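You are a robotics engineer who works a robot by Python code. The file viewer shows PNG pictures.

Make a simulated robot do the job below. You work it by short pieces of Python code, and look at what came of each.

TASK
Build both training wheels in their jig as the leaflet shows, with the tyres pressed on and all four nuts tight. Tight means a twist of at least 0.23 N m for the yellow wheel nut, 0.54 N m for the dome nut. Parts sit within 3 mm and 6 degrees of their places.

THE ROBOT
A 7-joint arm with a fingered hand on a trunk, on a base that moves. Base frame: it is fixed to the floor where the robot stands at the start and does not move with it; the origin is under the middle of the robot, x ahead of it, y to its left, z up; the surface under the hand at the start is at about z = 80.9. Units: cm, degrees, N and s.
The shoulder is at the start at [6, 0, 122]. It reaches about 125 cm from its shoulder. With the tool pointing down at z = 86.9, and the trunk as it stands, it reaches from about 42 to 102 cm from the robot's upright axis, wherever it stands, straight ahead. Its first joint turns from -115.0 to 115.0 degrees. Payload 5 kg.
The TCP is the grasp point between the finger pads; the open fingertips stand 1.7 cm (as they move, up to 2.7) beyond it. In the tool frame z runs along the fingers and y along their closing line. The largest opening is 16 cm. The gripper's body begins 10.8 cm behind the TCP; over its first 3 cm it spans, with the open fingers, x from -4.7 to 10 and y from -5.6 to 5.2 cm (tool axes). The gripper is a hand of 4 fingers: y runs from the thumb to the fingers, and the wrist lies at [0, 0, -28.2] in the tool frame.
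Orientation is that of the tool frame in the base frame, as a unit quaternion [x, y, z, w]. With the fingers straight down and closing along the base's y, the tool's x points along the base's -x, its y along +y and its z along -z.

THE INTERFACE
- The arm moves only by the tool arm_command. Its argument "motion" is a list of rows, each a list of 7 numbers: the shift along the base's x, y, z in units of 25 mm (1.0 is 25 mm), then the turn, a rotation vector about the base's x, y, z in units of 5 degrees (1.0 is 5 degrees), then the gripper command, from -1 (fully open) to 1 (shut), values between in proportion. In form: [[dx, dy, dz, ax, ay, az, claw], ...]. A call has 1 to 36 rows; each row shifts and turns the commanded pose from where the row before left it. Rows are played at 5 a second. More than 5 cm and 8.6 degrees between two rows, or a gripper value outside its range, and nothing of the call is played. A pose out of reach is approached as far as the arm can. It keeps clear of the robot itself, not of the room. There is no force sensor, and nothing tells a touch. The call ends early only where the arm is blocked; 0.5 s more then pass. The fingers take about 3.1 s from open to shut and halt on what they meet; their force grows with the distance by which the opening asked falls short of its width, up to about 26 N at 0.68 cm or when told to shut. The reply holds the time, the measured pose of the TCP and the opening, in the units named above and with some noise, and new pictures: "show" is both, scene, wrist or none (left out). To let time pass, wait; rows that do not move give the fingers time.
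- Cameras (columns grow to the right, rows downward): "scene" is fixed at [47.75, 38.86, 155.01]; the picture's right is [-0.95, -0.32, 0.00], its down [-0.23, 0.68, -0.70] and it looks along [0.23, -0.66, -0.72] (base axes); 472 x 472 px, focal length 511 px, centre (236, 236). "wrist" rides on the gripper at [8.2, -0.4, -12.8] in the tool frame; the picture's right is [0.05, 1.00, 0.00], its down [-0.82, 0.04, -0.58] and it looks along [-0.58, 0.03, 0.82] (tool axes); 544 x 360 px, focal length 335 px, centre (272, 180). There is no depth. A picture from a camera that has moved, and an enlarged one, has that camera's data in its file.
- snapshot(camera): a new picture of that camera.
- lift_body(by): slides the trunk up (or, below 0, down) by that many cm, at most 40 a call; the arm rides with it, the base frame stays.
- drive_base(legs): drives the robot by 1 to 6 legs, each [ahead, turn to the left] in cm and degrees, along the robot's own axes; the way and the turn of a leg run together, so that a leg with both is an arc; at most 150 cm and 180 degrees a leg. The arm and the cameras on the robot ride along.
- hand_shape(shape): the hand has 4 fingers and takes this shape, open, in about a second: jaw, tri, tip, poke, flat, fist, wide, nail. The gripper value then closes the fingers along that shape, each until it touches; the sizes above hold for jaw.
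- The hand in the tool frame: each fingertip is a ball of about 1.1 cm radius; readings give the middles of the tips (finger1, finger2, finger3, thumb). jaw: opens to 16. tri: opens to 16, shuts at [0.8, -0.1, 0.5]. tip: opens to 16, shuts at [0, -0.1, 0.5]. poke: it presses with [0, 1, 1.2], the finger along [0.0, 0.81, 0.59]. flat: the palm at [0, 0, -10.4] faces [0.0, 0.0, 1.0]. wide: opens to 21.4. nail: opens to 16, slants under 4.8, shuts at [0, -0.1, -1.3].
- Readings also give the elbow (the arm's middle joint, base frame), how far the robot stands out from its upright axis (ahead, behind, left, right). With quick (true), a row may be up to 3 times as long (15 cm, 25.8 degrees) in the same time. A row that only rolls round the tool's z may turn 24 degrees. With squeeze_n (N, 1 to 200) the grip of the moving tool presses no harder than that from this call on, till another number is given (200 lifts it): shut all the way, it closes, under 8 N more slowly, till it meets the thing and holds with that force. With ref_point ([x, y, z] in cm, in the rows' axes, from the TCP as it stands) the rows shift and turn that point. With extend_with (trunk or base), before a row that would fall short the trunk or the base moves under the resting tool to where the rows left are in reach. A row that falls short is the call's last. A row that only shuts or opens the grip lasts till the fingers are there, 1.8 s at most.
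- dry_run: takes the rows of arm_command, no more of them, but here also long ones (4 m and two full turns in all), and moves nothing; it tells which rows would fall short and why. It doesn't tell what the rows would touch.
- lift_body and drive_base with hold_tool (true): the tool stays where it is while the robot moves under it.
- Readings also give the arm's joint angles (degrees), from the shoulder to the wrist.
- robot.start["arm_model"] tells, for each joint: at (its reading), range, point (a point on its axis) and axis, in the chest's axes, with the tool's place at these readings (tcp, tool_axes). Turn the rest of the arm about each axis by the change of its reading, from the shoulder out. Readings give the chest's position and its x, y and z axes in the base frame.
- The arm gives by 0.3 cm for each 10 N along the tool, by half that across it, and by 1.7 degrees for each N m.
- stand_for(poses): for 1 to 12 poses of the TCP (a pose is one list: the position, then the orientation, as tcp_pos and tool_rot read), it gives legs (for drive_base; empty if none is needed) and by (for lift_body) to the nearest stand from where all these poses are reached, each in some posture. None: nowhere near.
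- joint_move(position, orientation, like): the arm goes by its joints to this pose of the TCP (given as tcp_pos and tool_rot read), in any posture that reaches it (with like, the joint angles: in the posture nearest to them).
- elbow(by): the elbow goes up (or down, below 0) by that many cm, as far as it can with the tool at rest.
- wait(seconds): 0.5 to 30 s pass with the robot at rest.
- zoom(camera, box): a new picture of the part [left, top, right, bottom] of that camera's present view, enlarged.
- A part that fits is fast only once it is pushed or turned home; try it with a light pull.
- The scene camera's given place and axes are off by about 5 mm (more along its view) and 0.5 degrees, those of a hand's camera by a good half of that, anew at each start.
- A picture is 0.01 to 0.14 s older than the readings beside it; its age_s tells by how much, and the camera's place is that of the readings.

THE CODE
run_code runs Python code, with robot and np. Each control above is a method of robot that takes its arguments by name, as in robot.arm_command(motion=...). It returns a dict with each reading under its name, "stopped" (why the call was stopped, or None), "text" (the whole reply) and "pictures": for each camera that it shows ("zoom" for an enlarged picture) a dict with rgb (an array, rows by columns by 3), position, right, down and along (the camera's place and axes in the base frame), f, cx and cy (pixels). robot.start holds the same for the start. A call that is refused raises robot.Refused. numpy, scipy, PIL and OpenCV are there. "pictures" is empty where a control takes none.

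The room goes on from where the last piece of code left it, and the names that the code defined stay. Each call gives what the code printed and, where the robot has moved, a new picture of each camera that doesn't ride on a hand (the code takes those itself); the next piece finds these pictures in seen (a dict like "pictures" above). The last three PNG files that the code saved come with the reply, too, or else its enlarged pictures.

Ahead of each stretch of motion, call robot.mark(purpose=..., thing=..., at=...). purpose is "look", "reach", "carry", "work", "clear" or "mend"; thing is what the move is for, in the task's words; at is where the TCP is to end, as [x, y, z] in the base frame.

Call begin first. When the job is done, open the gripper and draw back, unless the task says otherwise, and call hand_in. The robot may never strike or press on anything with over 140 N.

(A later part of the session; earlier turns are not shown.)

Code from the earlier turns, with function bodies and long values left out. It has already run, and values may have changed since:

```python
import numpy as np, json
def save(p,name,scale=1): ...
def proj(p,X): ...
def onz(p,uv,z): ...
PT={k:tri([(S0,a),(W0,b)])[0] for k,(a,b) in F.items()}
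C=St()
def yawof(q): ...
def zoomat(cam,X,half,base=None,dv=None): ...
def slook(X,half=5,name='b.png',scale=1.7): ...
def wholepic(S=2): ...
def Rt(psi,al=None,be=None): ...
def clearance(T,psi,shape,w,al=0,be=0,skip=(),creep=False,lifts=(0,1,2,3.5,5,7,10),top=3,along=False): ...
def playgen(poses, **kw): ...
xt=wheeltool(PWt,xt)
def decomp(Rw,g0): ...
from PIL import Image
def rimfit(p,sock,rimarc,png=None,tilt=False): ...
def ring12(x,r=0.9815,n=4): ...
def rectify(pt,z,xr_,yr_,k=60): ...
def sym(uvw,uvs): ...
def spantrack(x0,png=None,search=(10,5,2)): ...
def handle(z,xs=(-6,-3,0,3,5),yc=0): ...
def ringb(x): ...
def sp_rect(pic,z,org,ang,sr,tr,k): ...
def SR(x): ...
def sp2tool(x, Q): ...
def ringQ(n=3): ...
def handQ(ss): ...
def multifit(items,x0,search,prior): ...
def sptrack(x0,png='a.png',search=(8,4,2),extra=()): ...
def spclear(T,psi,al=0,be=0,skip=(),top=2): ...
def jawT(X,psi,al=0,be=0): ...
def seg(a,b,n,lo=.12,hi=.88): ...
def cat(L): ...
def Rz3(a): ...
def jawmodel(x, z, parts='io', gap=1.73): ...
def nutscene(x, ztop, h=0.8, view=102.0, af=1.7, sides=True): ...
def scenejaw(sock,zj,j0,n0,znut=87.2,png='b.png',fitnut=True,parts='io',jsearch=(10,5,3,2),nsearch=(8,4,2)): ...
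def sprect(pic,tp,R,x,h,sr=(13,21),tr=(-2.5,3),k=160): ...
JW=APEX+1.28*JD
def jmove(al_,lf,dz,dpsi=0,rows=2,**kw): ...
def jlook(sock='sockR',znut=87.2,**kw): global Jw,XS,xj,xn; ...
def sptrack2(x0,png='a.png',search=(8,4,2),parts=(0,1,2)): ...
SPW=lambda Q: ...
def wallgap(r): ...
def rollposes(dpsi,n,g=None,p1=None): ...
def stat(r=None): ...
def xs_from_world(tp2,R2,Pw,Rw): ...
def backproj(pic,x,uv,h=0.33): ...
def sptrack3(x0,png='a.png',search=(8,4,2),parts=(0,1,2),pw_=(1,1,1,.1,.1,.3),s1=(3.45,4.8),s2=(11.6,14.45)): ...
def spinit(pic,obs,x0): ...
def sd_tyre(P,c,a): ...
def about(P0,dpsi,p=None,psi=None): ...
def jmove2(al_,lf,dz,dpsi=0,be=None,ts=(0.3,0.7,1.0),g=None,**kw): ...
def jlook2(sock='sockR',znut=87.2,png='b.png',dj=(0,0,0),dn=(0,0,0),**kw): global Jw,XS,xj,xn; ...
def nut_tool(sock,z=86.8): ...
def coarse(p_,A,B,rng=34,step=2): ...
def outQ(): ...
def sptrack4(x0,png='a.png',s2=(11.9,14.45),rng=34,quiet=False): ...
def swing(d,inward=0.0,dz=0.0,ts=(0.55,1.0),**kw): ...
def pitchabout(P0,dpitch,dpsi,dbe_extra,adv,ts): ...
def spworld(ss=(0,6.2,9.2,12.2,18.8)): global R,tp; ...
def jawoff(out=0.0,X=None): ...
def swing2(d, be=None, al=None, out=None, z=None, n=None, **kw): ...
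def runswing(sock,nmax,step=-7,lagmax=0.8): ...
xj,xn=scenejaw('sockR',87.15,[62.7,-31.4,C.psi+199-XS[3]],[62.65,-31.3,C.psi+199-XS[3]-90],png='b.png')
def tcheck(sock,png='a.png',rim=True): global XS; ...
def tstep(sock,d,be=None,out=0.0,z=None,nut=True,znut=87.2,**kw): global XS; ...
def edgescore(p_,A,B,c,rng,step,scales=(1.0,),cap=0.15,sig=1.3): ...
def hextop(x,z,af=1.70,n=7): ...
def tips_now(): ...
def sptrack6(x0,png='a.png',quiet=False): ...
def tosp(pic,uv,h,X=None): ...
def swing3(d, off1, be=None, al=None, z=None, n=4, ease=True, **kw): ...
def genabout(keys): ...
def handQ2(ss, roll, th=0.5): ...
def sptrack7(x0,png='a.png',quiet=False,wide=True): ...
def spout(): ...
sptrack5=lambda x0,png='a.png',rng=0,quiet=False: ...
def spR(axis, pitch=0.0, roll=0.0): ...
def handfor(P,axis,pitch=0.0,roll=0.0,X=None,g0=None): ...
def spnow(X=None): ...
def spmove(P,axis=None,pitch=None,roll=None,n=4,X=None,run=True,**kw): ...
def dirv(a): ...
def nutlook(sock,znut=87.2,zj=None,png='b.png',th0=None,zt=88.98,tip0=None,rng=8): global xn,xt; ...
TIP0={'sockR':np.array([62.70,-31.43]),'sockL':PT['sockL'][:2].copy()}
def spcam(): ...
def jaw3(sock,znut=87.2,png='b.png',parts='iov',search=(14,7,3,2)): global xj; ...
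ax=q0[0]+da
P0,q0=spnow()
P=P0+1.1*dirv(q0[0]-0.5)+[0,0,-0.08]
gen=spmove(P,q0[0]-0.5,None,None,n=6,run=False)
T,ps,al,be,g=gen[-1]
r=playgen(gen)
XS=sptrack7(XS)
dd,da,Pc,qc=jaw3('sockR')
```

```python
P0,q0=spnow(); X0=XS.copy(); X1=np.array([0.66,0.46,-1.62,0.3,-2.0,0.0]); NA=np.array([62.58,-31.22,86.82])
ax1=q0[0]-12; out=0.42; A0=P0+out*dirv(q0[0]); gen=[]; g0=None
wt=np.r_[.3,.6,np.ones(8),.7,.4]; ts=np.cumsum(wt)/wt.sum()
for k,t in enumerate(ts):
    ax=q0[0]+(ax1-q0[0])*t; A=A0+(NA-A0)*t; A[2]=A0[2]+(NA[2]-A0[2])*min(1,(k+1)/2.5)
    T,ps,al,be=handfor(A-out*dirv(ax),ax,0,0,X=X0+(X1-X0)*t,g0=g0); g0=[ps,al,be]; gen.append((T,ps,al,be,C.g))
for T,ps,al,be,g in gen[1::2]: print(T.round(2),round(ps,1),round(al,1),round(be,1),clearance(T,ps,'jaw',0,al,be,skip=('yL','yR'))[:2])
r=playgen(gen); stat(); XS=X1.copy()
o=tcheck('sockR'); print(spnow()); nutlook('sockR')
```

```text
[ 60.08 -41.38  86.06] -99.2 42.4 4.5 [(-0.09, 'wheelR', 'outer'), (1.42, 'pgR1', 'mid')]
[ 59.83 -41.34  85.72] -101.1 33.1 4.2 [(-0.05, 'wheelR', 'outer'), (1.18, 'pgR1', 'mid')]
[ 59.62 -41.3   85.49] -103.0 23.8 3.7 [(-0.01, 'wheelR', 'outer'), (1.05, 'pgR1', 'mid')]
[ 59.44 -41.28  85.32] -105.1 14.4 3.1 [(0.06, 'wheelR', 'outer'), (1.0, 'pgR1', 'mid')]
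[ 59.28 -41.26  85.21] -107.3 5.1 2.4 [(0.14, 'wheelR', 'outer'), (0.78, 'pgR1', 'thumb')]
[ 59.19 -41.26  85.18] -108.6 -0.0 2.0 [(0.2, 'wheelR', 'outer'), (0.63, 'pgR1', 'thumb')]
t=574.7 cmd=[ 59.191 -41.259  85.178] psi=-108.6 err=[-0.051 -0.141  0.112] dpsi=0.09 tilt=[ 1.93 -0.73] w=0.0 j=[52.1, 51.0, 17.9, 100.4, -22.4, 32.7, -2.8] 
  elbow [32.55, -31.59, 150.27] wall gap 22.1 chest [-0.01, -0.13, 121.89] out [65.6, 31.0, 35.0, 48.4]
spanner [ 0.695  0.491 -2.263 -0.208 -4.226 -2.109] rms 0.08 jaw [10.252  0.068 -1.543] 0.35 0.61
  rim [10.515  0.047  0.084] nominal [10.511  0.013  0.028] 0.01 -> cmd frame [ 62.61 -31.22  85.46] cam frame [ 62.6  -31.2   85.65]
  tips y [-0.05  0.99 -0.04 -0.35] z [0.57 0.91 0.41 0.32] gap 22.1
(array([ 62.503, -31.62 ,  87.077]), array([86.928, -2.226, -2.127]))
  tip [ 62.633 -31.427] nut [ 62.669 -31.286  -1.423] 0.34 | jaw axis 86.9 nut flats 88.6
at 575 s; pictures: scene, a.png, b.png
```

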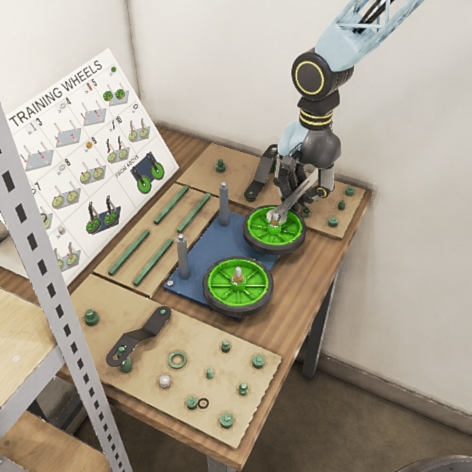

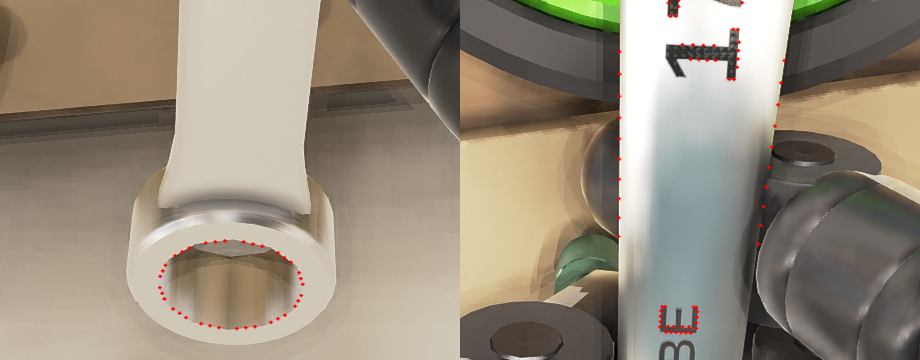

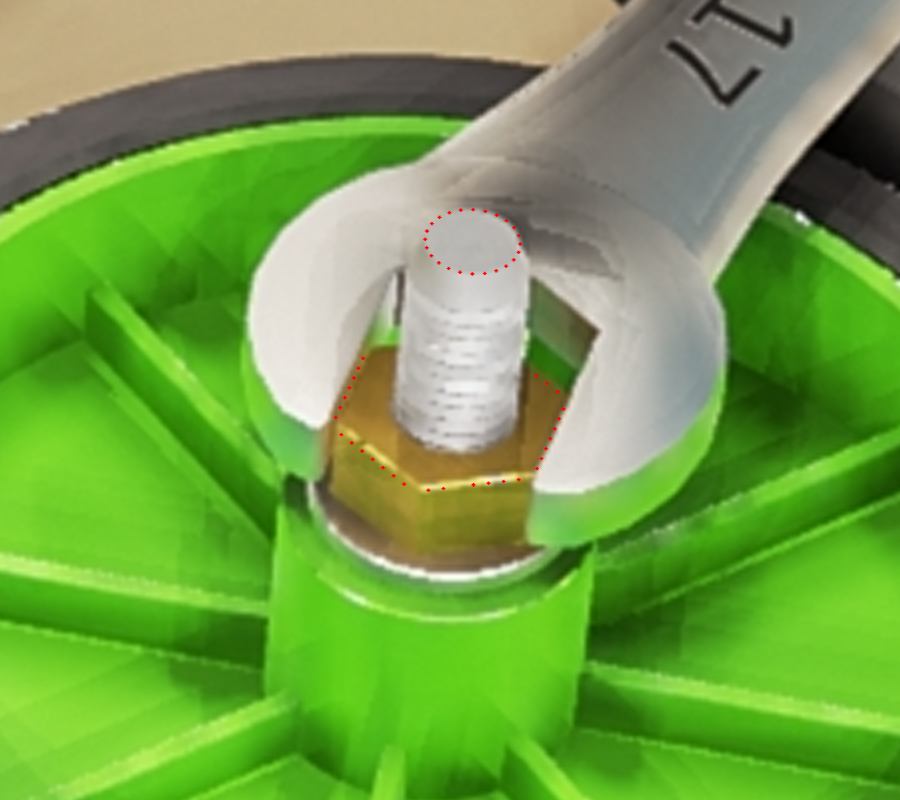

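```python
def tstep(sock,d,off=None,be=None,al=None,z=None,n=2,znut=87.2,nut=True,**kw):
    swing3(d,off,be=be,al=al,z=z,n=n,**kw); o=tcheck(sock); P,q=spnow(); o['P']=P; o['q']=q
    axt=o['rim']+Rt(C.psi).T@np.array([0,0,1.3]); o['out']=axt-sp2tool(XS,JW)[0]; print('  nut-JW',o['out'].round(2),'jaw z',round(P[2],2),'axis,pitch,roll',q.round(1))
    if nut: nutlook(sock,znut); o['tip']=xt.copy(); o['nut']=xn.copy()
    return o
off=jawoff(0.35); print(off,Rt(C.psi).T@(NA-C.p))
o=tstep('sockR',-9,off,be=4.0,z=86.85,n=3)
```

```text
[10.588 -0.025 -1.514] [10.646  0.014 -1.271]
t=575.7 cmd=[ 57.762 -40.5    84.601] psi=-117.6 err=[ 0.148 -0.21   0.169] dpsi=-0.26 tilt=[ 3.34 -2.  ] w=0.0 j=[52.8, 50.4, 17.0, 102.8, -18.6, 30.1, 2.5] 
spanner [ 0.703  0.459 -2.258 -1.139 -3.063 -2.026] rms 0.11 jaw [10.264 -0.119 -1.732] 0.34 0.59
  rim [10.494 -0.169 -0.103] nominal [10.405 -0.025 -0.188] 0.04 -> cmd frame [ 62.5  -31.07  85.44] cam frame [ 62.55 -31.17  85.68]
  tips y [-0.09  0.99 -0.04 -0.35] z [0.48 0.91 0.41 0.32] gap 21.9
  nut-JW [ 0.32 -0.05  0.33] jaw z 87.04 axis,pitch,roll [78.9  0.9 -2.1]
  tip [ 62.618 -31.426] nut [ 62.682 -31.381 -10.463] 0.41 | jaw axis 78.9 nut flats 79.5
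at 576 s; pictures: scene, a.png, b.png
```

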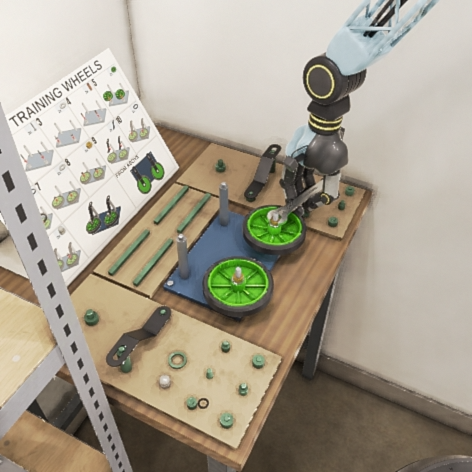

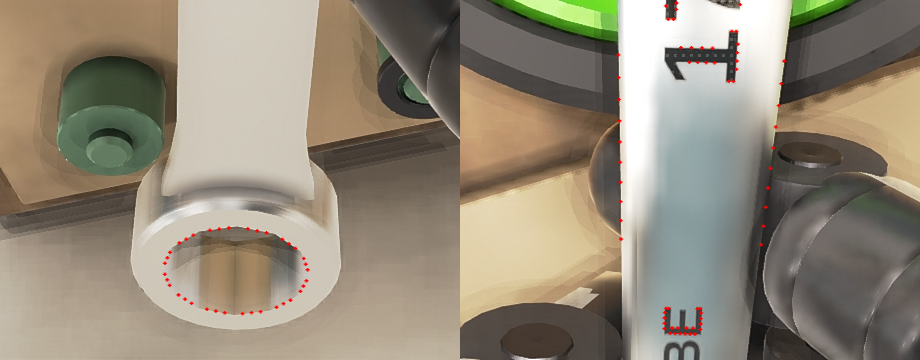

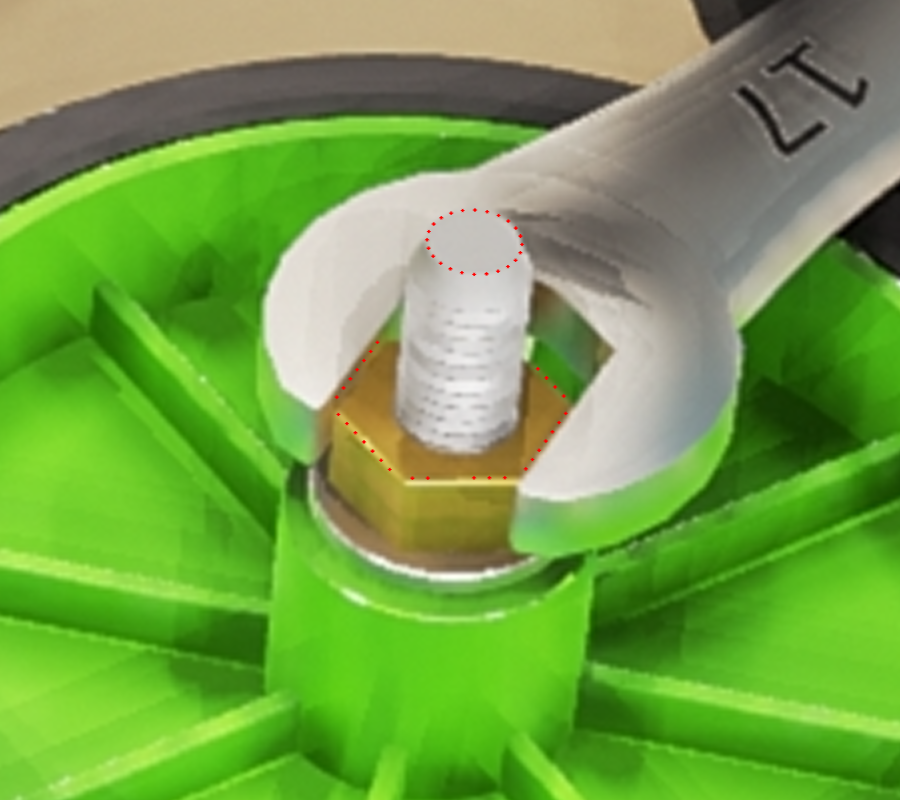

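```python
def runswing(sock,nmax,step=-8,znut=87.2,tipmax=0.2,lagmax=1.2):
    ref=XS.copy()
    for k in range(nmax):
        prev=XS.copy(); o=tstep(sock,step,znut=znut); dt=np.linalg.norm(o['tip']-TIP0[sock]); lag=(o['nut'][2]+90-(C.psi+195.3)+30)%60-30
        print('  == tip shift',round(dt,2),'yaw in hand',round(XS[3],2),'nut lag',round(lag,1))
        if dt>tipmax or abs(XS[3]-prev[3])>lagmax or XS[3]<-2.5 or abs(XS[1]-ref[1])>0.2 or abs(XS[2]-ref[2])>0.35 or o['out'][0]>0.6 or abs(XS[5])>6 or o['P'][2]>NA[2]+.35 or lag>5.5: print('  check'); break
o=tstep('sockR',-8,[10.62,-0.06,-1.55],be=2.5,z=86.82,n=2)
runswing('sockR',4)
```

```text
t=576.6 cmd=[ 56.495 -39.829  84.808] psi=-125.6 err=[ 0.395 -0.211  0.342] dpsi=0.50 tilt=[ 1.73 -2.33] w=0.0 j=[50.8, 48.7, 14.5, 105.7, -18.0, 27.0, 10.1] 
spanner [ 0.553  0.616 -2.416 -3.436 -4.192 -0.596] rms 0.16 jaw [10.071 -0.344 -1.711] 0.34 0.61
  rim [10.304 -0.438 -0.098] nominal [10.473 -0.06  -0.251] 0.04 -> cmd frame [ 62.18 -31.13  85.36] cam frame [ 62.43 -31.42  85.66]
  tips y [-0.09  1.99  0.14 -0.03] z [0.48 1.2  0.66 0.08] gap 23.2
  nut-JW [ 0.29 -0.09  0.31] jaw z 86.96 axis,pitch,roll [73.1 -1.7 -0.8]
  tip [ 62.651 -31.382] nut [ 62.707 -31.371 -15.414] 0.27 | jaw axis 73.1 nut flats 74.6
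t=577.3 cmd=[ 55.356 -38.899  84.808] psi=-133.6 err=[ 0.784 -0.411  0.512] dpsi=0.65 tilt=[ 1.33 -3.05] w=0.0 j=[49.4, 47.3, 12.6, 108.1, -15.2, 24.6, 15.9] 
spanner [ 0.549  0.587 -2.428 -5.102 -5.561  0.187] rms 0.17 jaw [10.016 -0.647 -1.501] 0.27 0.54
  rim [10.414 -0.024 -0.065] nominal [10.473 -0.06  -0.251] 0.29 -> cmd frame [ 62.57 -31.28  85.33] cam frame [ 63.13 -31.61  85.93]
  tips y [-0.09  3.05  0.14 -0.03] z [0.48 1.42 0.66 0.08] gap 24.0
  nut-JW [0.45 0.62 0.14] jaw z 86.74 axis,pitch,roll [66.8 -3.1 -0. ]
  tip [ 62.68  -31.352] nut [ 62.751 -31.334 -20.196] 0.25 | jaw axis 66.8 nut flats 69.8
  == tip shift 0.08 yaw in hand -5.1 nut lag 8.1
  check
at 577 s; pictures: scene, a.png, b.png
```

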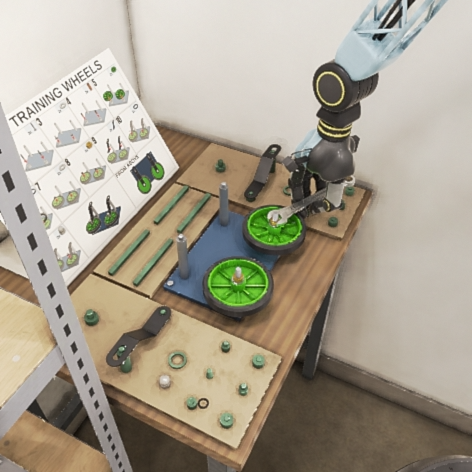

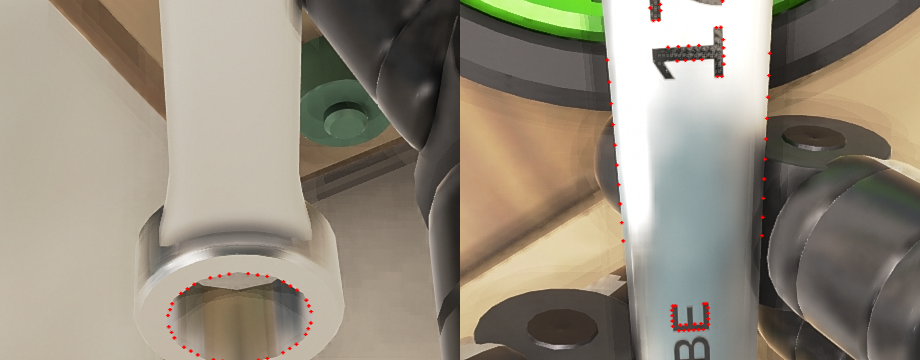

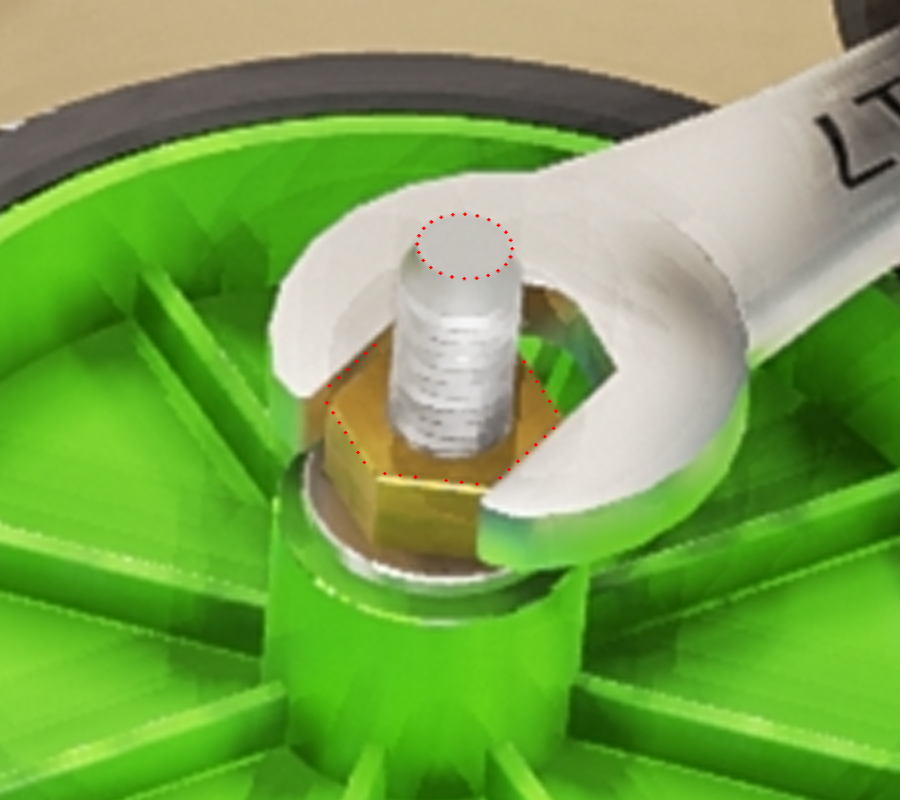

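```python
robot.mark(purpose='mend',thing='spanner',at=[57.0,-40.2,85.45])
off=np.array([10.62,-0.06,-1.5]); p0=C.psi
keys=[(p0+3,2.3,86.82,off),(p0+7,1.7,86.82,off),(p0+10,0.3,86.82,off),(p0+11,-0.8,86.82,off)]
r=playgen(genabout(keys)); XS=np.array([0.6,0.5,-2.2,-1,-4,0])
o=tcheck('sockR'); print(spnow()); nutlook('sockR')
```

```text
t=579.1 cmd=[ 56.902 -40.218  85.468] psi=-122.6 err=[ 0.038 -0.002  0.092] dpsi=-0.19 tilt=[-0.79  0.48] w=0.0 j=[46.9, 48.1, 11.5, 105.0, -19.9, 28.7, 11.3] 
spanner [ 0.578  0.575 -2.444 -1.097 -4.769 -2.433] rms 0.08 jaw [10.119  0.005 -1.631] 0.33 0.57
  rim [10.616 -0.122 -0.203] nominal [10.548 -0.06  -0.2  ] 0.02 -> cmd frame [ 62.56 -31.13  85.52] cam frame [ 62.7  -31.16  85.62]
  tips y [ 0.01  1.29 -0.13 -0.07] z [0.47 1.19 0.56 0.2 ] gap 25.2
(array([ 62.366, -31.675,  86.958]), array([73.819, -5.57 , -2.428]))
  tip [ 62.677 -31.377] nut [ 62.665 -31.285 -10.238] 0.37 | jaw axis 73.8 nut flats 79.8
at 579 s; pictures: scene, a.png, b.png
```

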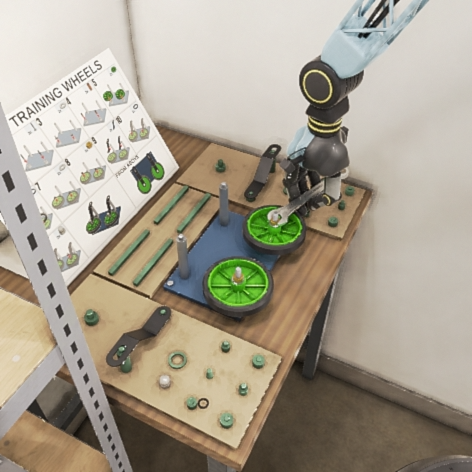

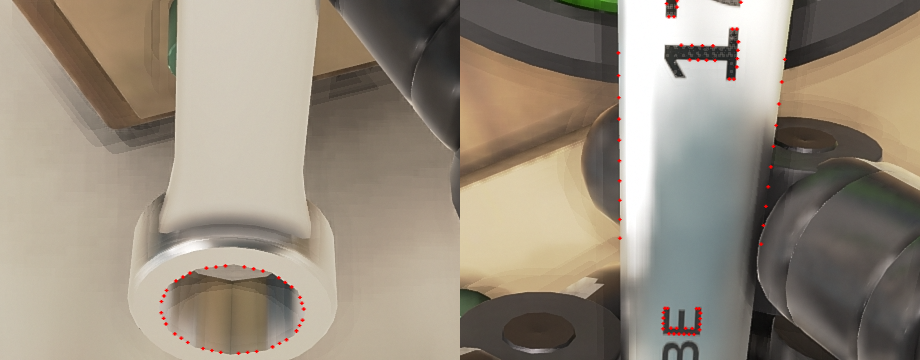

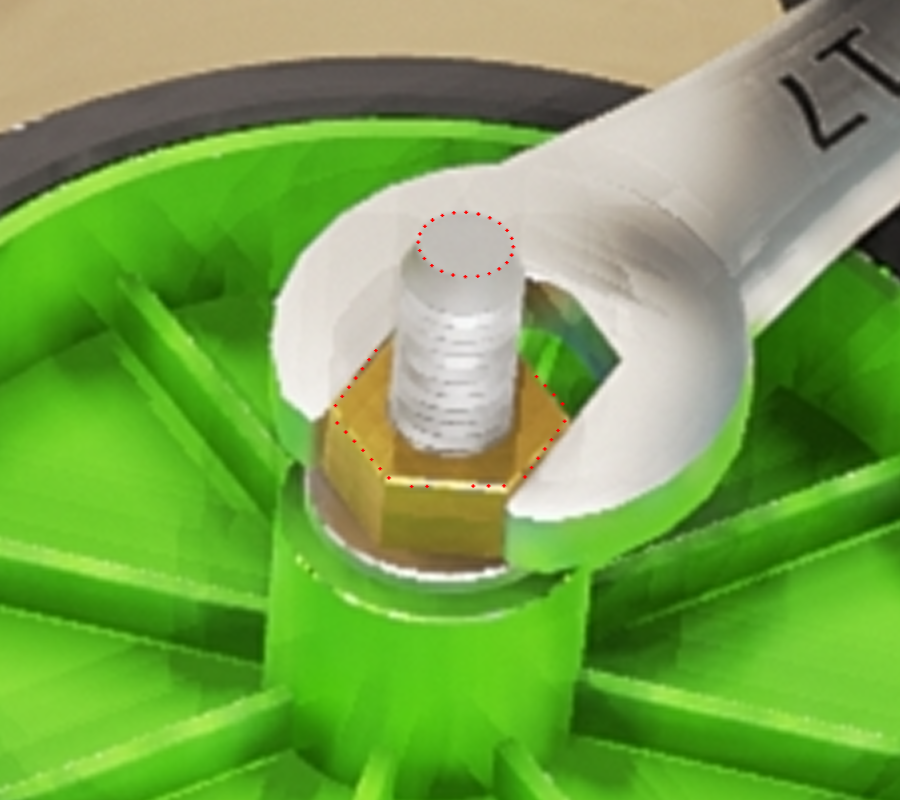

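```python
robot.mark(purpose='work',thing='yellow nut',at=[53.5,-36.5,85.3])
o=tstep('sockR',-9,[10.48,-0.06,-1.5],be=-1.0,z=86.82,n=2)
if abs(o['ft'][1,1]-1.2)<0.4 and np.linalg.norm(o['tip']-TIP0['sockR'])<0.2: runswing('sockR',1)
```

```text
t=579.9 cmd=[ 55.654 -39.118  85.503] psi=-131.6 err=[-0.034  0.098  0.007] dpsi=-0.26 tilt=[-0.83  1.01] w=0.0 j=[44.8, 46.9, 8.9, 107.4, -16.8, 27.3, 18.3] 
spanner [ 0.479  0.641 -2.467 -1.824 -4.6   -3.314] rms 0.11 jaw [10.014 -0.05  -1.675] 0.3 0.59
  rim [10.46  -0.106 -0.294] nominal [10.413 -0.06  -0.2  ] 0.03 -> cmd frame [ 62.58 -31.15  85.61] cam frame [ 62.61 -31.01  85.59]
  tips y [ 0.01  1.29  0.04 -0.07] z [0.47 1.19 0.44 0.2 ] gap 26.5
  nut-JW [ 0.42 -0.06  0.08] jaw z 87.0 axis,pitch,roll [65.5 -5.6 -3.3]
  tip [ 62.653 -31.207] nut [ 62.605 -31.134 -19.592] 0.22 | jaw axis 65.5 nut flats 70.4
at 580 s; pictures: scene, a.png, b.png
```

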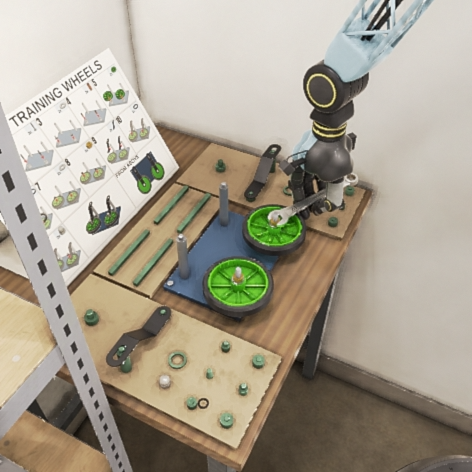

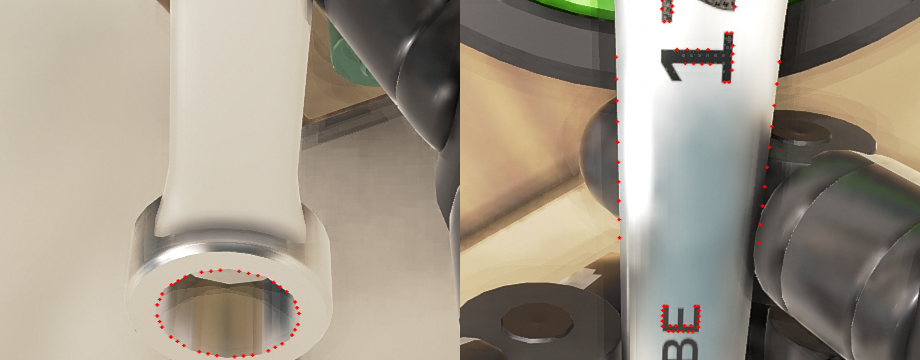

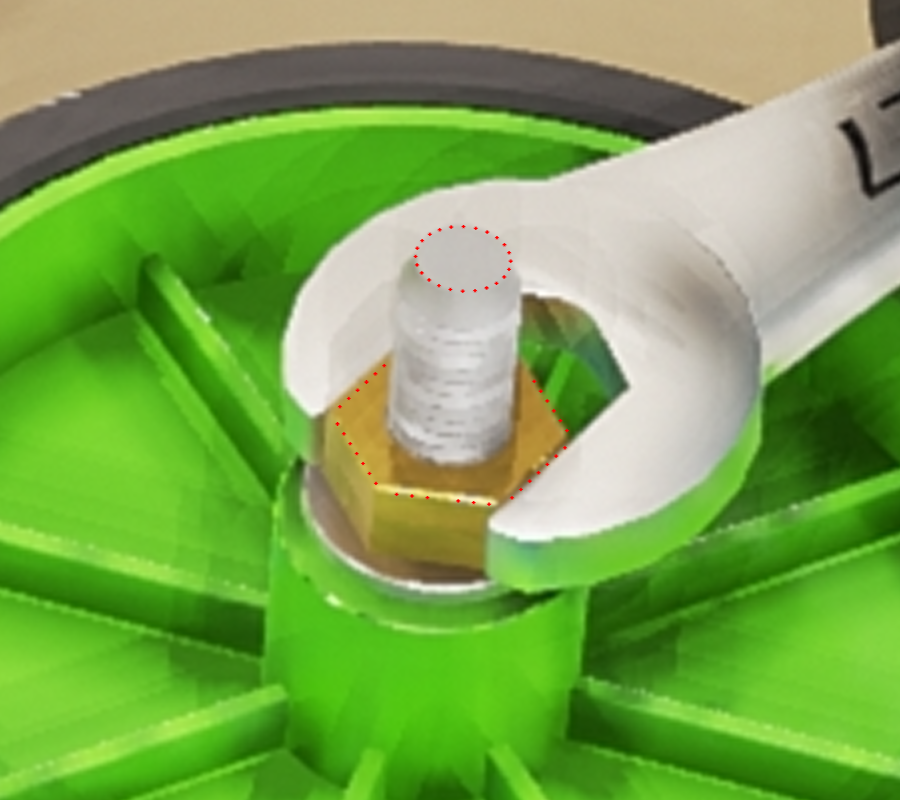

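```python
o=tstep('sockR',-8,[10.65,-0.06,-1.55],be=-0.5,z=86.82,n=2)
```

```text
t=580.7 cmd=[ 54.501 -38.18   85.363] psi=-139.6 err=[ 0.159 -0.02   0.087] dpsi=-0.03 tilt=[-0.2   0.54] w=0.0 j=[44.0, 46.1, 7.4, 109.6, -13.7, 25.5, 23.3] 
spanner [ 0.544  0.666 -2.5   -1.707 -4.591 -3.447] rms 0.16 jaw [10.08  -0.005 -1.71 ] 0.32 0.59
  rim [10.543 -0.07  -0.322] nominal [10.571 -0.06  -0.25 ] 0.03 -> cmd frame [ 62.55 -31.23  85.59] cam frame [ 62.5  -31.01  85.64]
  tips y [ 0.01  1.29  0.04 -0.07] z [0.47 1.19 0.44 0.2 ] gap 27.3
  nut-JW [ 0.45 -0.06  0.09] jaw z 86.98 axis,pitch,roll [57.4 -5.1 -3.4]
  tip [ 62.624 -31.239] nut [ 62.58  -31.138 -28.638] 0.19 | jaw axis 57.4 nut flats 61.4
at 581 s; pictures: scene, a.png, b.png
```

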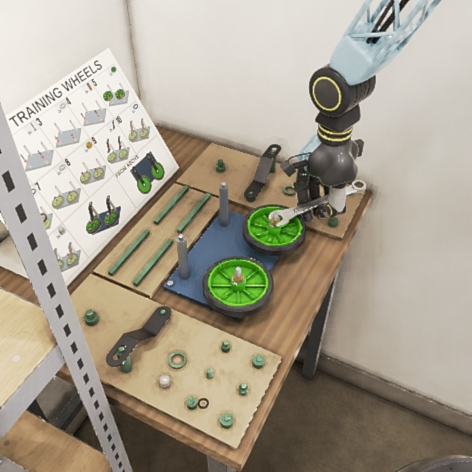

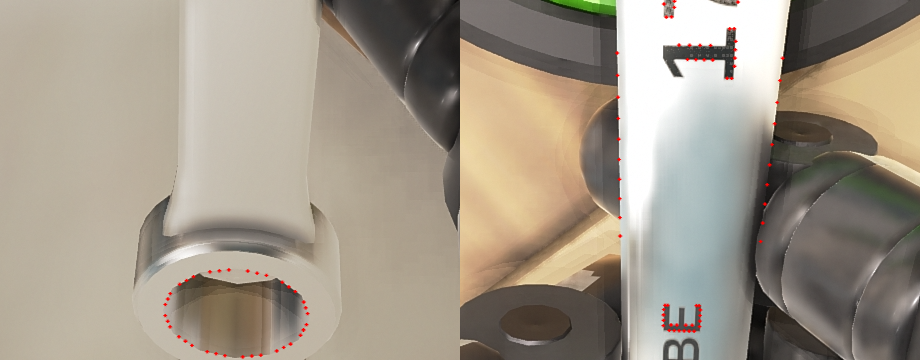

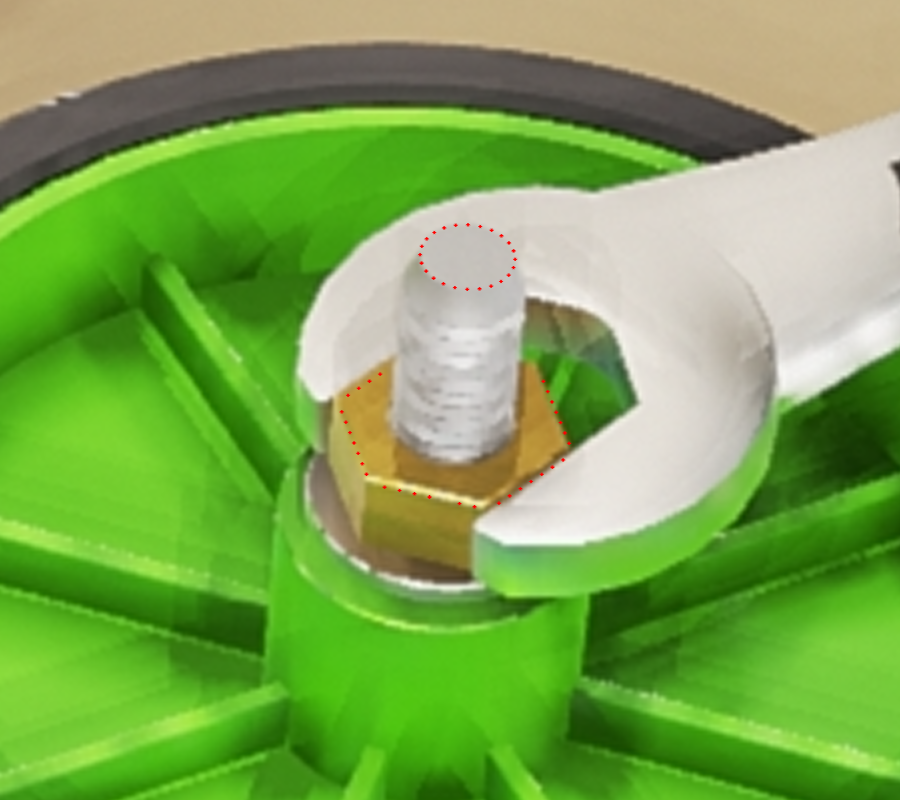

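```python
o=tstep('sockR',-8,[10.6,0.0,-1.62],be=3.0,z=86.82,n=2)
TIPS=TIP0['sockR'].copy()
runswing('sockR',3,tipmax=0.3,lagmax=1.0)
```

```text
t=581.4 cmd=[ 53.716 -36.85   84.647] psi=-147.6 err=[-0.076 -0.23   0.063] dpsi=0.24 tilt=[ 1.4  -2.34] w=0.0 j=[45.9, 45.8, 8.4, 112.4, -9.5, 21.5, 26.4] 
spanner [ 0.662  0.775 -2.931 -2.01  -1.426  7.943] rms 0.17 jaw [10.226  0.055 -2.746] 0.2 0.42
  rim [10.43  -0.118 -0.414] nominal [10.442 -0.    -0.322] 0.04 -> cmd frame [ 62.5  -31.13  85.61] cam frame [ 62.59 -31.2   85.71]
  tips y [ 0.01  1.29  0.04 -0.07] z [0.47 1.19 0.44 0.2 ] gap 26.4
  nut-JW [ 0.27 -0.17  1.03] jaw z 87.93 axis,pitch,roll [49.7  1.6  7.8]
  tip [ 62.642 -31.259] nut [ 62.577 -31.136 -36.175] 0.14 | jaw axis 49.7 nut flats 53.8
t=585.4 cmd=[ 53.019 -35.562  84.647] psi=-155.6 err=[-0.119 -0.078  0.063] dpsi=-0.05 tilt=[ 1.09 -2.34] w=0.0 j=[43.8, 44.8, 6.4, 114.9, -6.1, 19.2, 32.2] 
spanner [ 0.704  0.812 -2.957 -2.199 -1.315  7.703] rms 0.24 jaw [10.266  0.06  -2.789] 0.2 0.5
  rim [10.485 -0.103 -0.459] nominal [10.442 -0.    -0.322] 0.03 -> cmd frame [ 62.57 -31.11  85.66] cam frame [ 62.61 -31.09  85.74]
  tips y [ 0.01  1.29  0.04 -0.07] z [0.47 1.19 0.44 0.2 ] gap 27.7
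  nut-JW [ 0.29 -0.16  1.03] jaw z 87.97 axis,pitch,roll [41.9  1.7  7.6]
  tip [ 62.635 -31.27 ] nut [ 62.585 -31.131 -44.871] 0.25 | jaw axis 41.9 nut flats 45.1
  == tip shift 0.17 yaw in hand -2.2 nut lag 5.4
  check
at 588 s; pictures: scene, a.png, b.png
```

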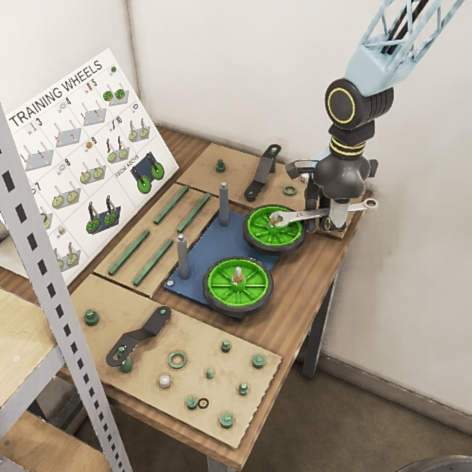

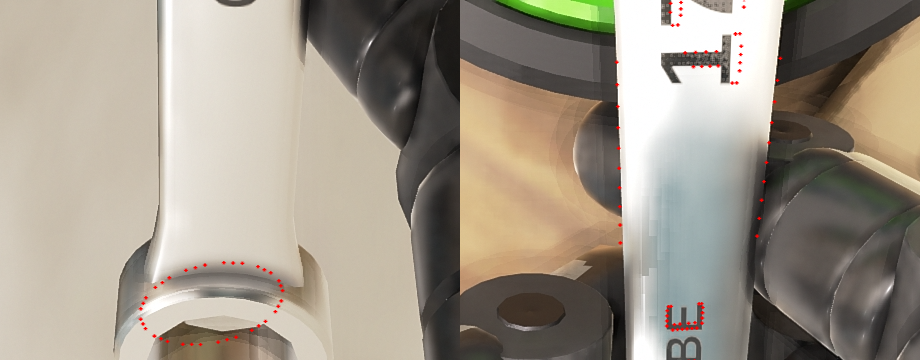

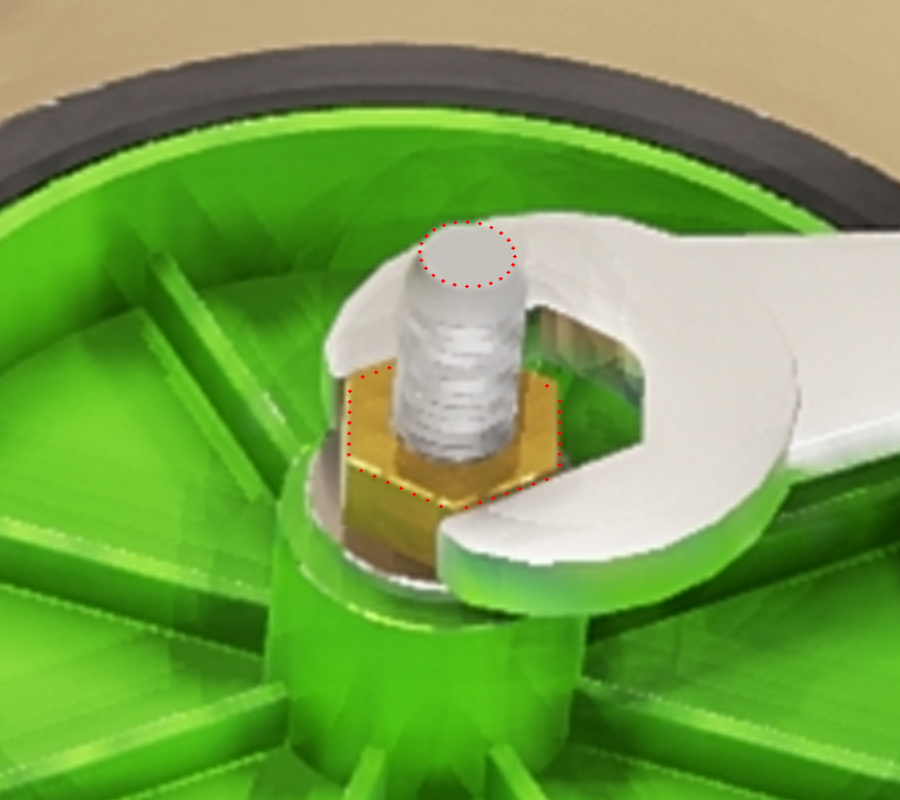

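```python
XS=sptrack7([0.65,0.7,-2.95,-2,-7.5,-2],wide=False); XS=sptrack7(XS,wide=False); print(spnow()); save(wholepic(2),'c.png',1); slook(np.array([56,-34,87.5]),9,'b.png',1.9)
```

```text
spanner [ 0.596  0.892 -2.936 -3.138 -6.168 -3.348] rms 0.16 jaw [10.088 -0.016 -1.883] 0.15 0.53
spanner [ 0.601  0.89  -2.942 -3.145 -6.135 -3.367] rms 0.19 jaw [10.093 -0.019 -1.895] 0.19 0.61
(array([ 62.098, -31.418,  87.068]), array([42.851, -3.14 , -3.542]))
at 591 s; pictures: a.png, c.png, b.png
```

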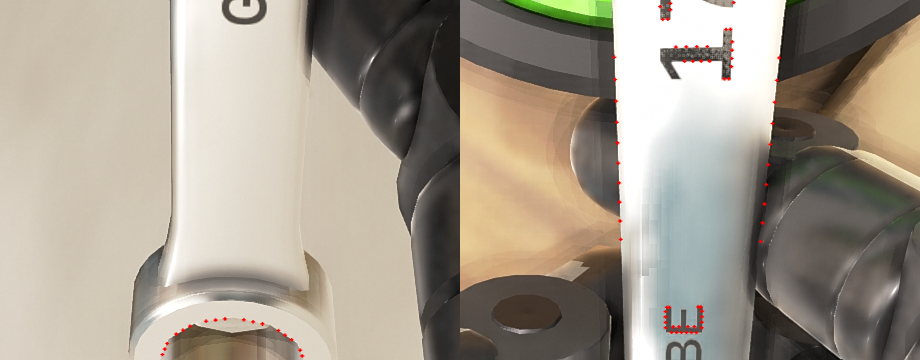

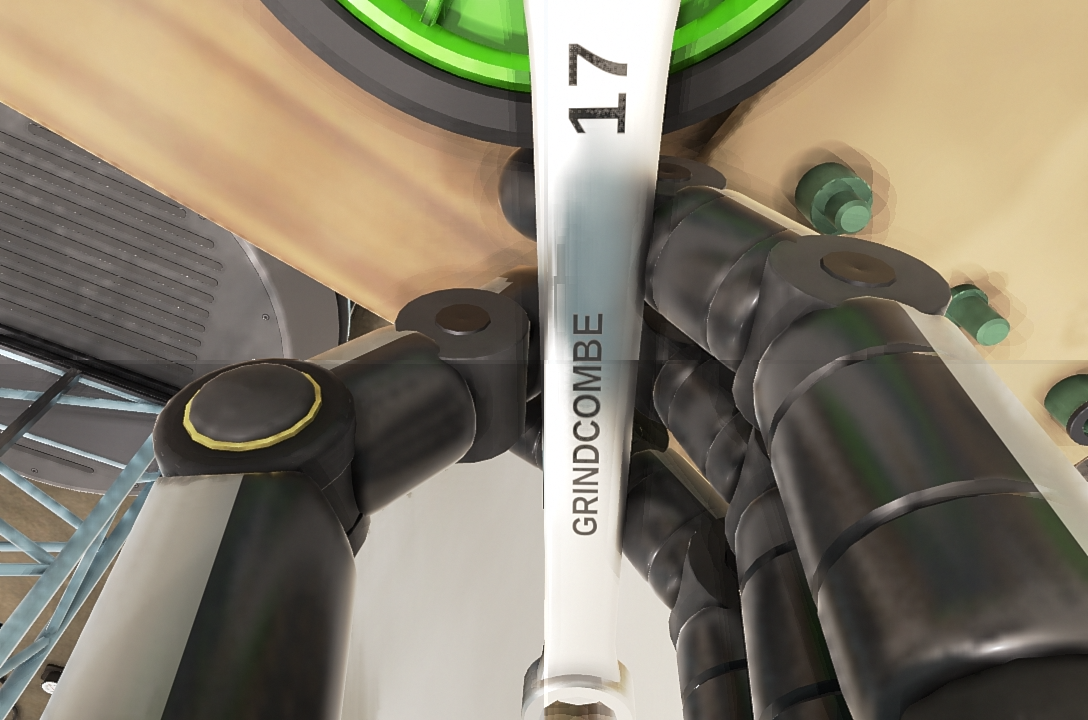

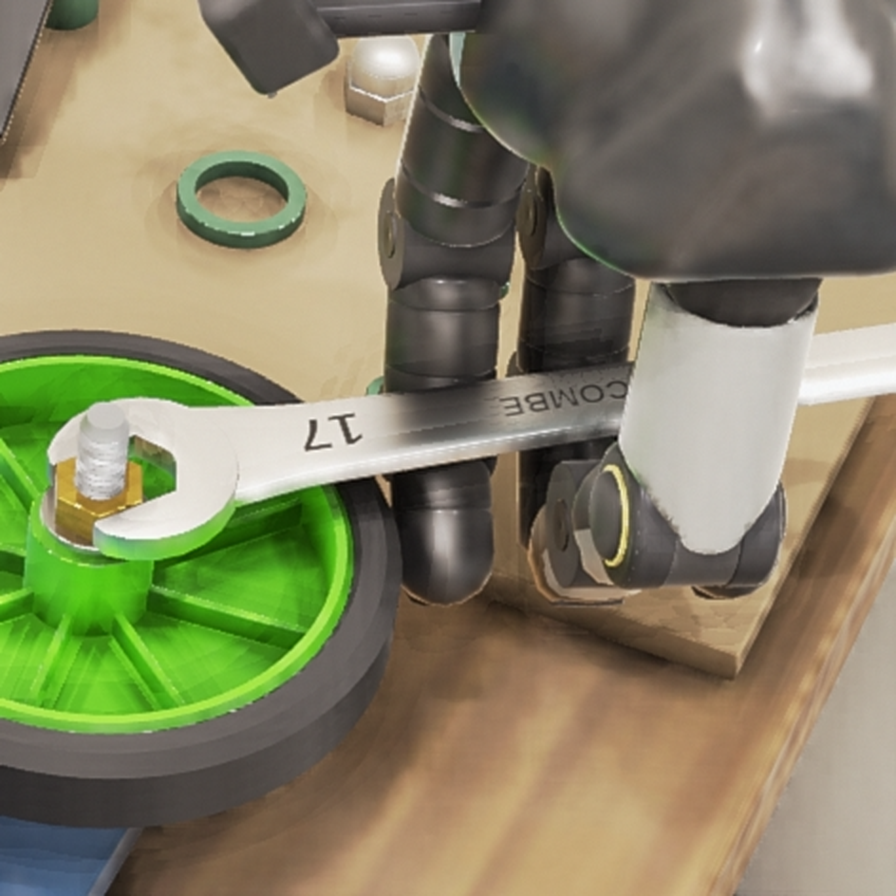

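```python
import time
QLOG=[]
def qstep(sock,d,znut=87.2,off=None,png='b.png',**kw):
    t0=time.time(); r=swing3(d,off,n=2,**kw); ft=np.array(r['fingertips']); e=Rt(C.psi).T@(np.array(r['tcp_pos'])-C.p); dp=((yawof(r['tool_rot'])[0]-C.psi+180)%360)-180
    prev=xn[2]; nutlook(sock,znut,th0=prev+d*.8,tip0=xt,rng=8,png=png); lag=(xn[2]+90-(C.psi+195.3)+30)%60-30; lean=xt-TIP0[sock]
    o=dict(psi=C.psi,ft=ft,e=e,dp=dp,lag=lag,lean=lean,turn=xn[2]-prev); QLOG.append(o)
    print('  == nut turned',round(o['turn'],1),'lag',round(lag,1),'lean',lean.round(2),'tool err',e.round(2),'dpsi',round(dp,2),'tips y',ft[:,1],'wall',round(time.time()-t0,1)); return o
for k in range(4):
    o=qstep('sockR',-6)
    if np.linalg.norm(o['lean'])>0.4 or o['lag']>9 or o['dp']>0.55 or o['ft'][2,1]>0.25 or o['e'][1]>0.3: break
```

```text
t=594.1 cmd=[ 52.617 -34.538  84.647] psi=-161.6 err=[-0.037 -0.042 -0.087] dpsi=-0.12 tilt=[ 1.23 -2.59] w=0.0 j=[42.2, 44.3, 5.1, 116.2, -3.3, 18.3, 36.4] 
  tip [ 62.636 -31.263] nut [ 62.593 -31.116 -49.916] 0.4 | jaw axis 36.9 nut flats 40.1
  == nut turned -5.0 lag 6.4 lean [-0.06  0.17] tool err [-0.05  0.03  0.08] dpsi -0.12 tips y [ 0.01  1.29  0.04 -0.07] wall 5.4
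t=595.2 cmd=[ 52.325 -33.479  84.647] psi=-167.6 err=[ 0.015 -0.211  0.013] dpsi=0.10 tilt=[ 0.88 -2.78] w=0.0 j=[40.4, 43.7, 3.7, 117.8, -0.7, 16.9, 40.6] 
  tip [ 62.637 -31.263] nut [ 62.597 -31.105 -53.179] 0.56 | jaw axis 30.9 nut flats 36.8
  == nut turned -3.3 lag 9.1 lean [-0.06  0.17] tool err [-0.03  0.21 -0.01] dpsi 0.1 tips y [ 0.11  1.29  0.04 -0.07] wall 3.3
at 595 s; pictures: scene, b.png
```

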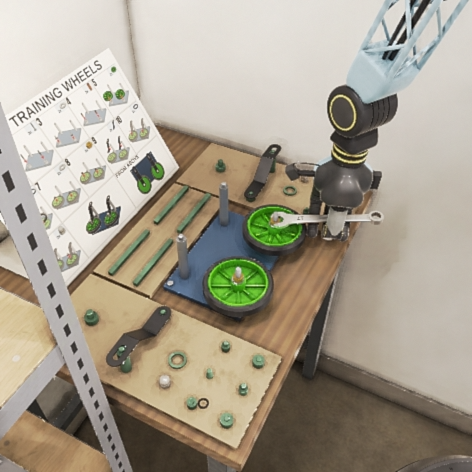

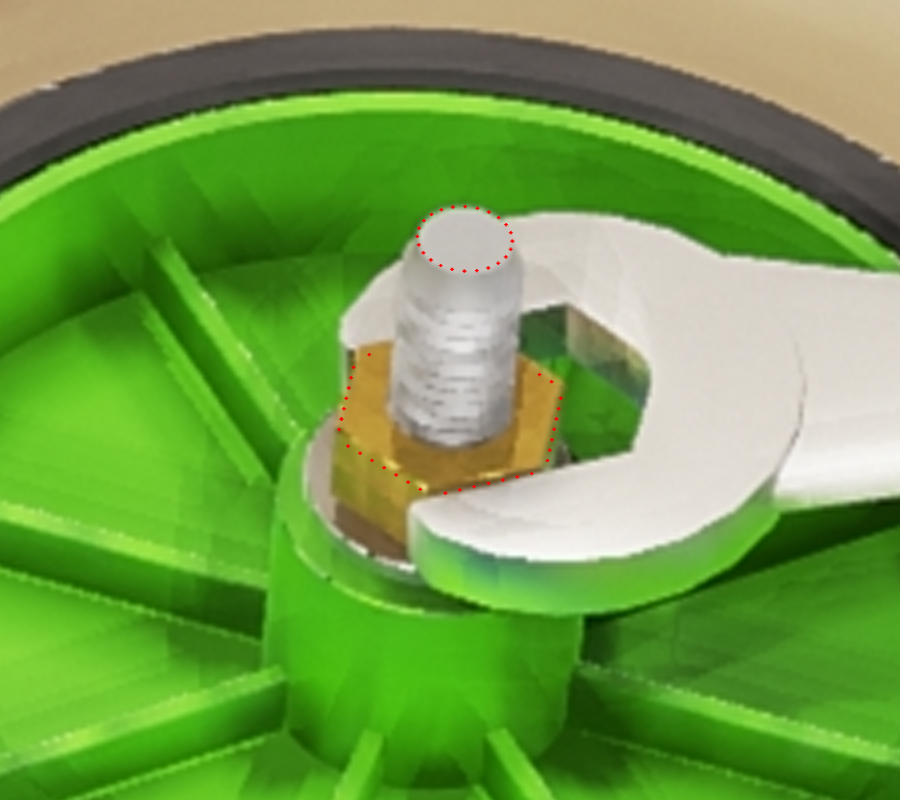

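```python
s=zoomat('scene',np.r_[PT['sockR'][:2],87.4],1.2); c=proj(s,np.r_[xn[:2],87.2])[0]
im=Image.fromarray(s['rgb']).crop((int(c[0]-60),int(c[1]-50),int(c[0]+70),int(c[1]+50))).resize((1040,800),Image.BICUBIC); im.save('b.png'); print(c,s['f'])
XS=sptrack7(XS,wide=False); XS=sptrack7(XS,wide=False); print(spnow())
```

```text
[240.79  247.305] 3055.7
spanner [ 0.617  0.919 -2.955 -3.376 -6.409 -3.601] rms 0.1 jaw [10.1   -0.028 -1.861] 0.18 0.59
spanner [ 0.619  0.919 -2.96  -3.395 -6.377 -3.712] rms 0.18 jaw [10.102 -0.031 -1.87 ] 0.18 0.6
(array([ 62.075, -31.3  ,  87.044]), array([31.1  , -3.383, -3.9  ]))
at 598 s; pictures: b.png, a.png
```

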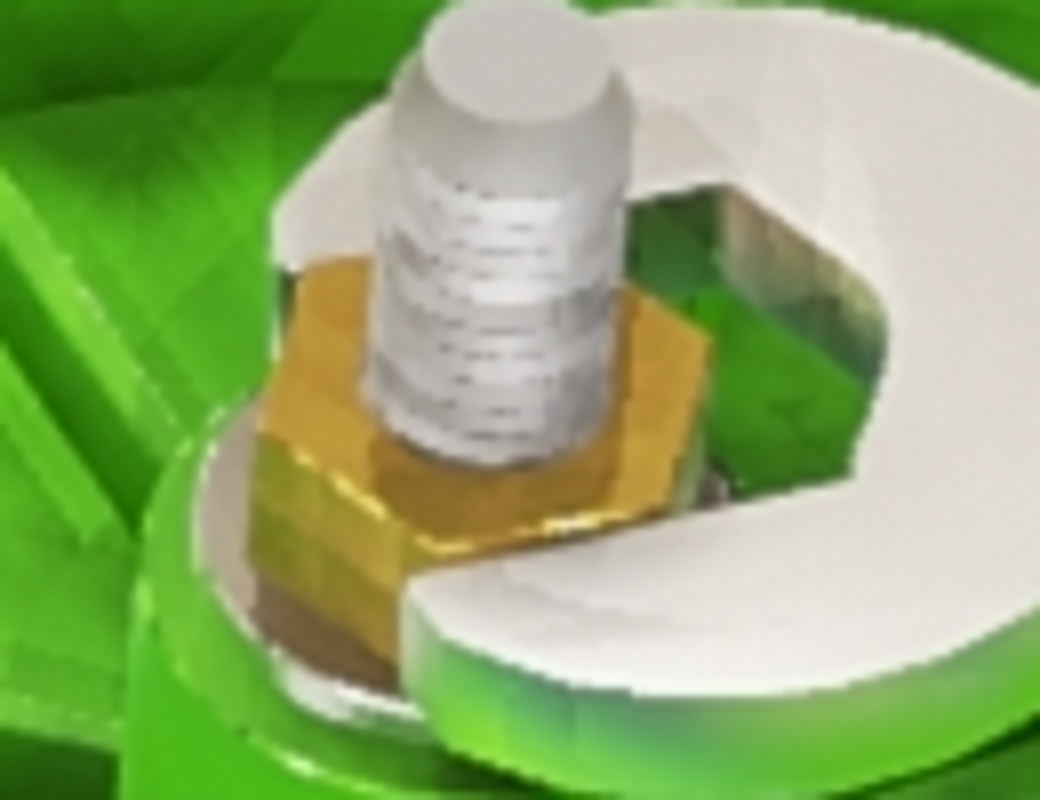

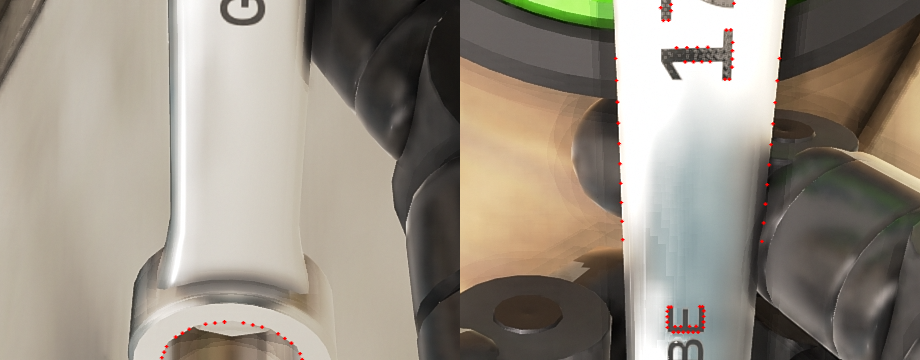

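```python
def hexcorners(uvs,s,c,z=87.2):
    P=np.array([np.ravel(onz(s,np.array(u)/8+[int(c[0]-60),int(c[1]-50)],z))[:2] for u in uvs]); return P
Pq=hexcorners([(258,425),(425,552),(662,512),(710,345),(298,270)],s,c); cc=(Pq[0]+Pq[3])/2; print(cc,np.degrees(np.arctan2(*(Pq-cc).T[::-1])).round(1)%60,np.linalg.norm(Pq-cc,axis=1))
off=Rt(C.psi).T@(NA-C.p); print(off)
r=swing3(-5,off+[0.65,0,0],n=6); print(r['fingertips'])
XS[0]+=0.5; XS=sptrack7(XS); print(spnow()); nutlook('sockR',tip0=xt)
```

```text
[ 62.632 -31.201] [33.3 32.  31.2 33.3 35.7] [0.96  1.019 0.999 0.96  0.986]
[10.6   0.   -1.62]
t=601.3 cmd=[ 51.524 -32.66   84.613] psi=-172.6 err=[ 0.036 -0.27  -0.093] dpsi=0.15 tilt=[ 0.53 -2.83] w=0.0 j=[39.1, 43.2, 2.5, 119.4, 1.5, 15.5, 43.8] 
[[3.06, 0.11, 0.56], [0.03, 1.29, 1.19], [-2.95, 0.04, 0.44], [0.12, -0.07, 0.2]]
spanner [ 1.122  1.036 -2.882 -3.96  -3.328 -3.151] rms 0.16 jaw [10.64  -0.011 -2.304] 0.19 0.42
(array([ 61.939, -31.292,  87.472]), array([26.674, -0.336, -3.369]))
  tip [ 62.636 -31.264] nut [ 62.633 -31.231 -60.536] 0.09 | jaw axis 26.7 nut flats 29.5
at 604 s; pictures: scene, a.png, b.png
```

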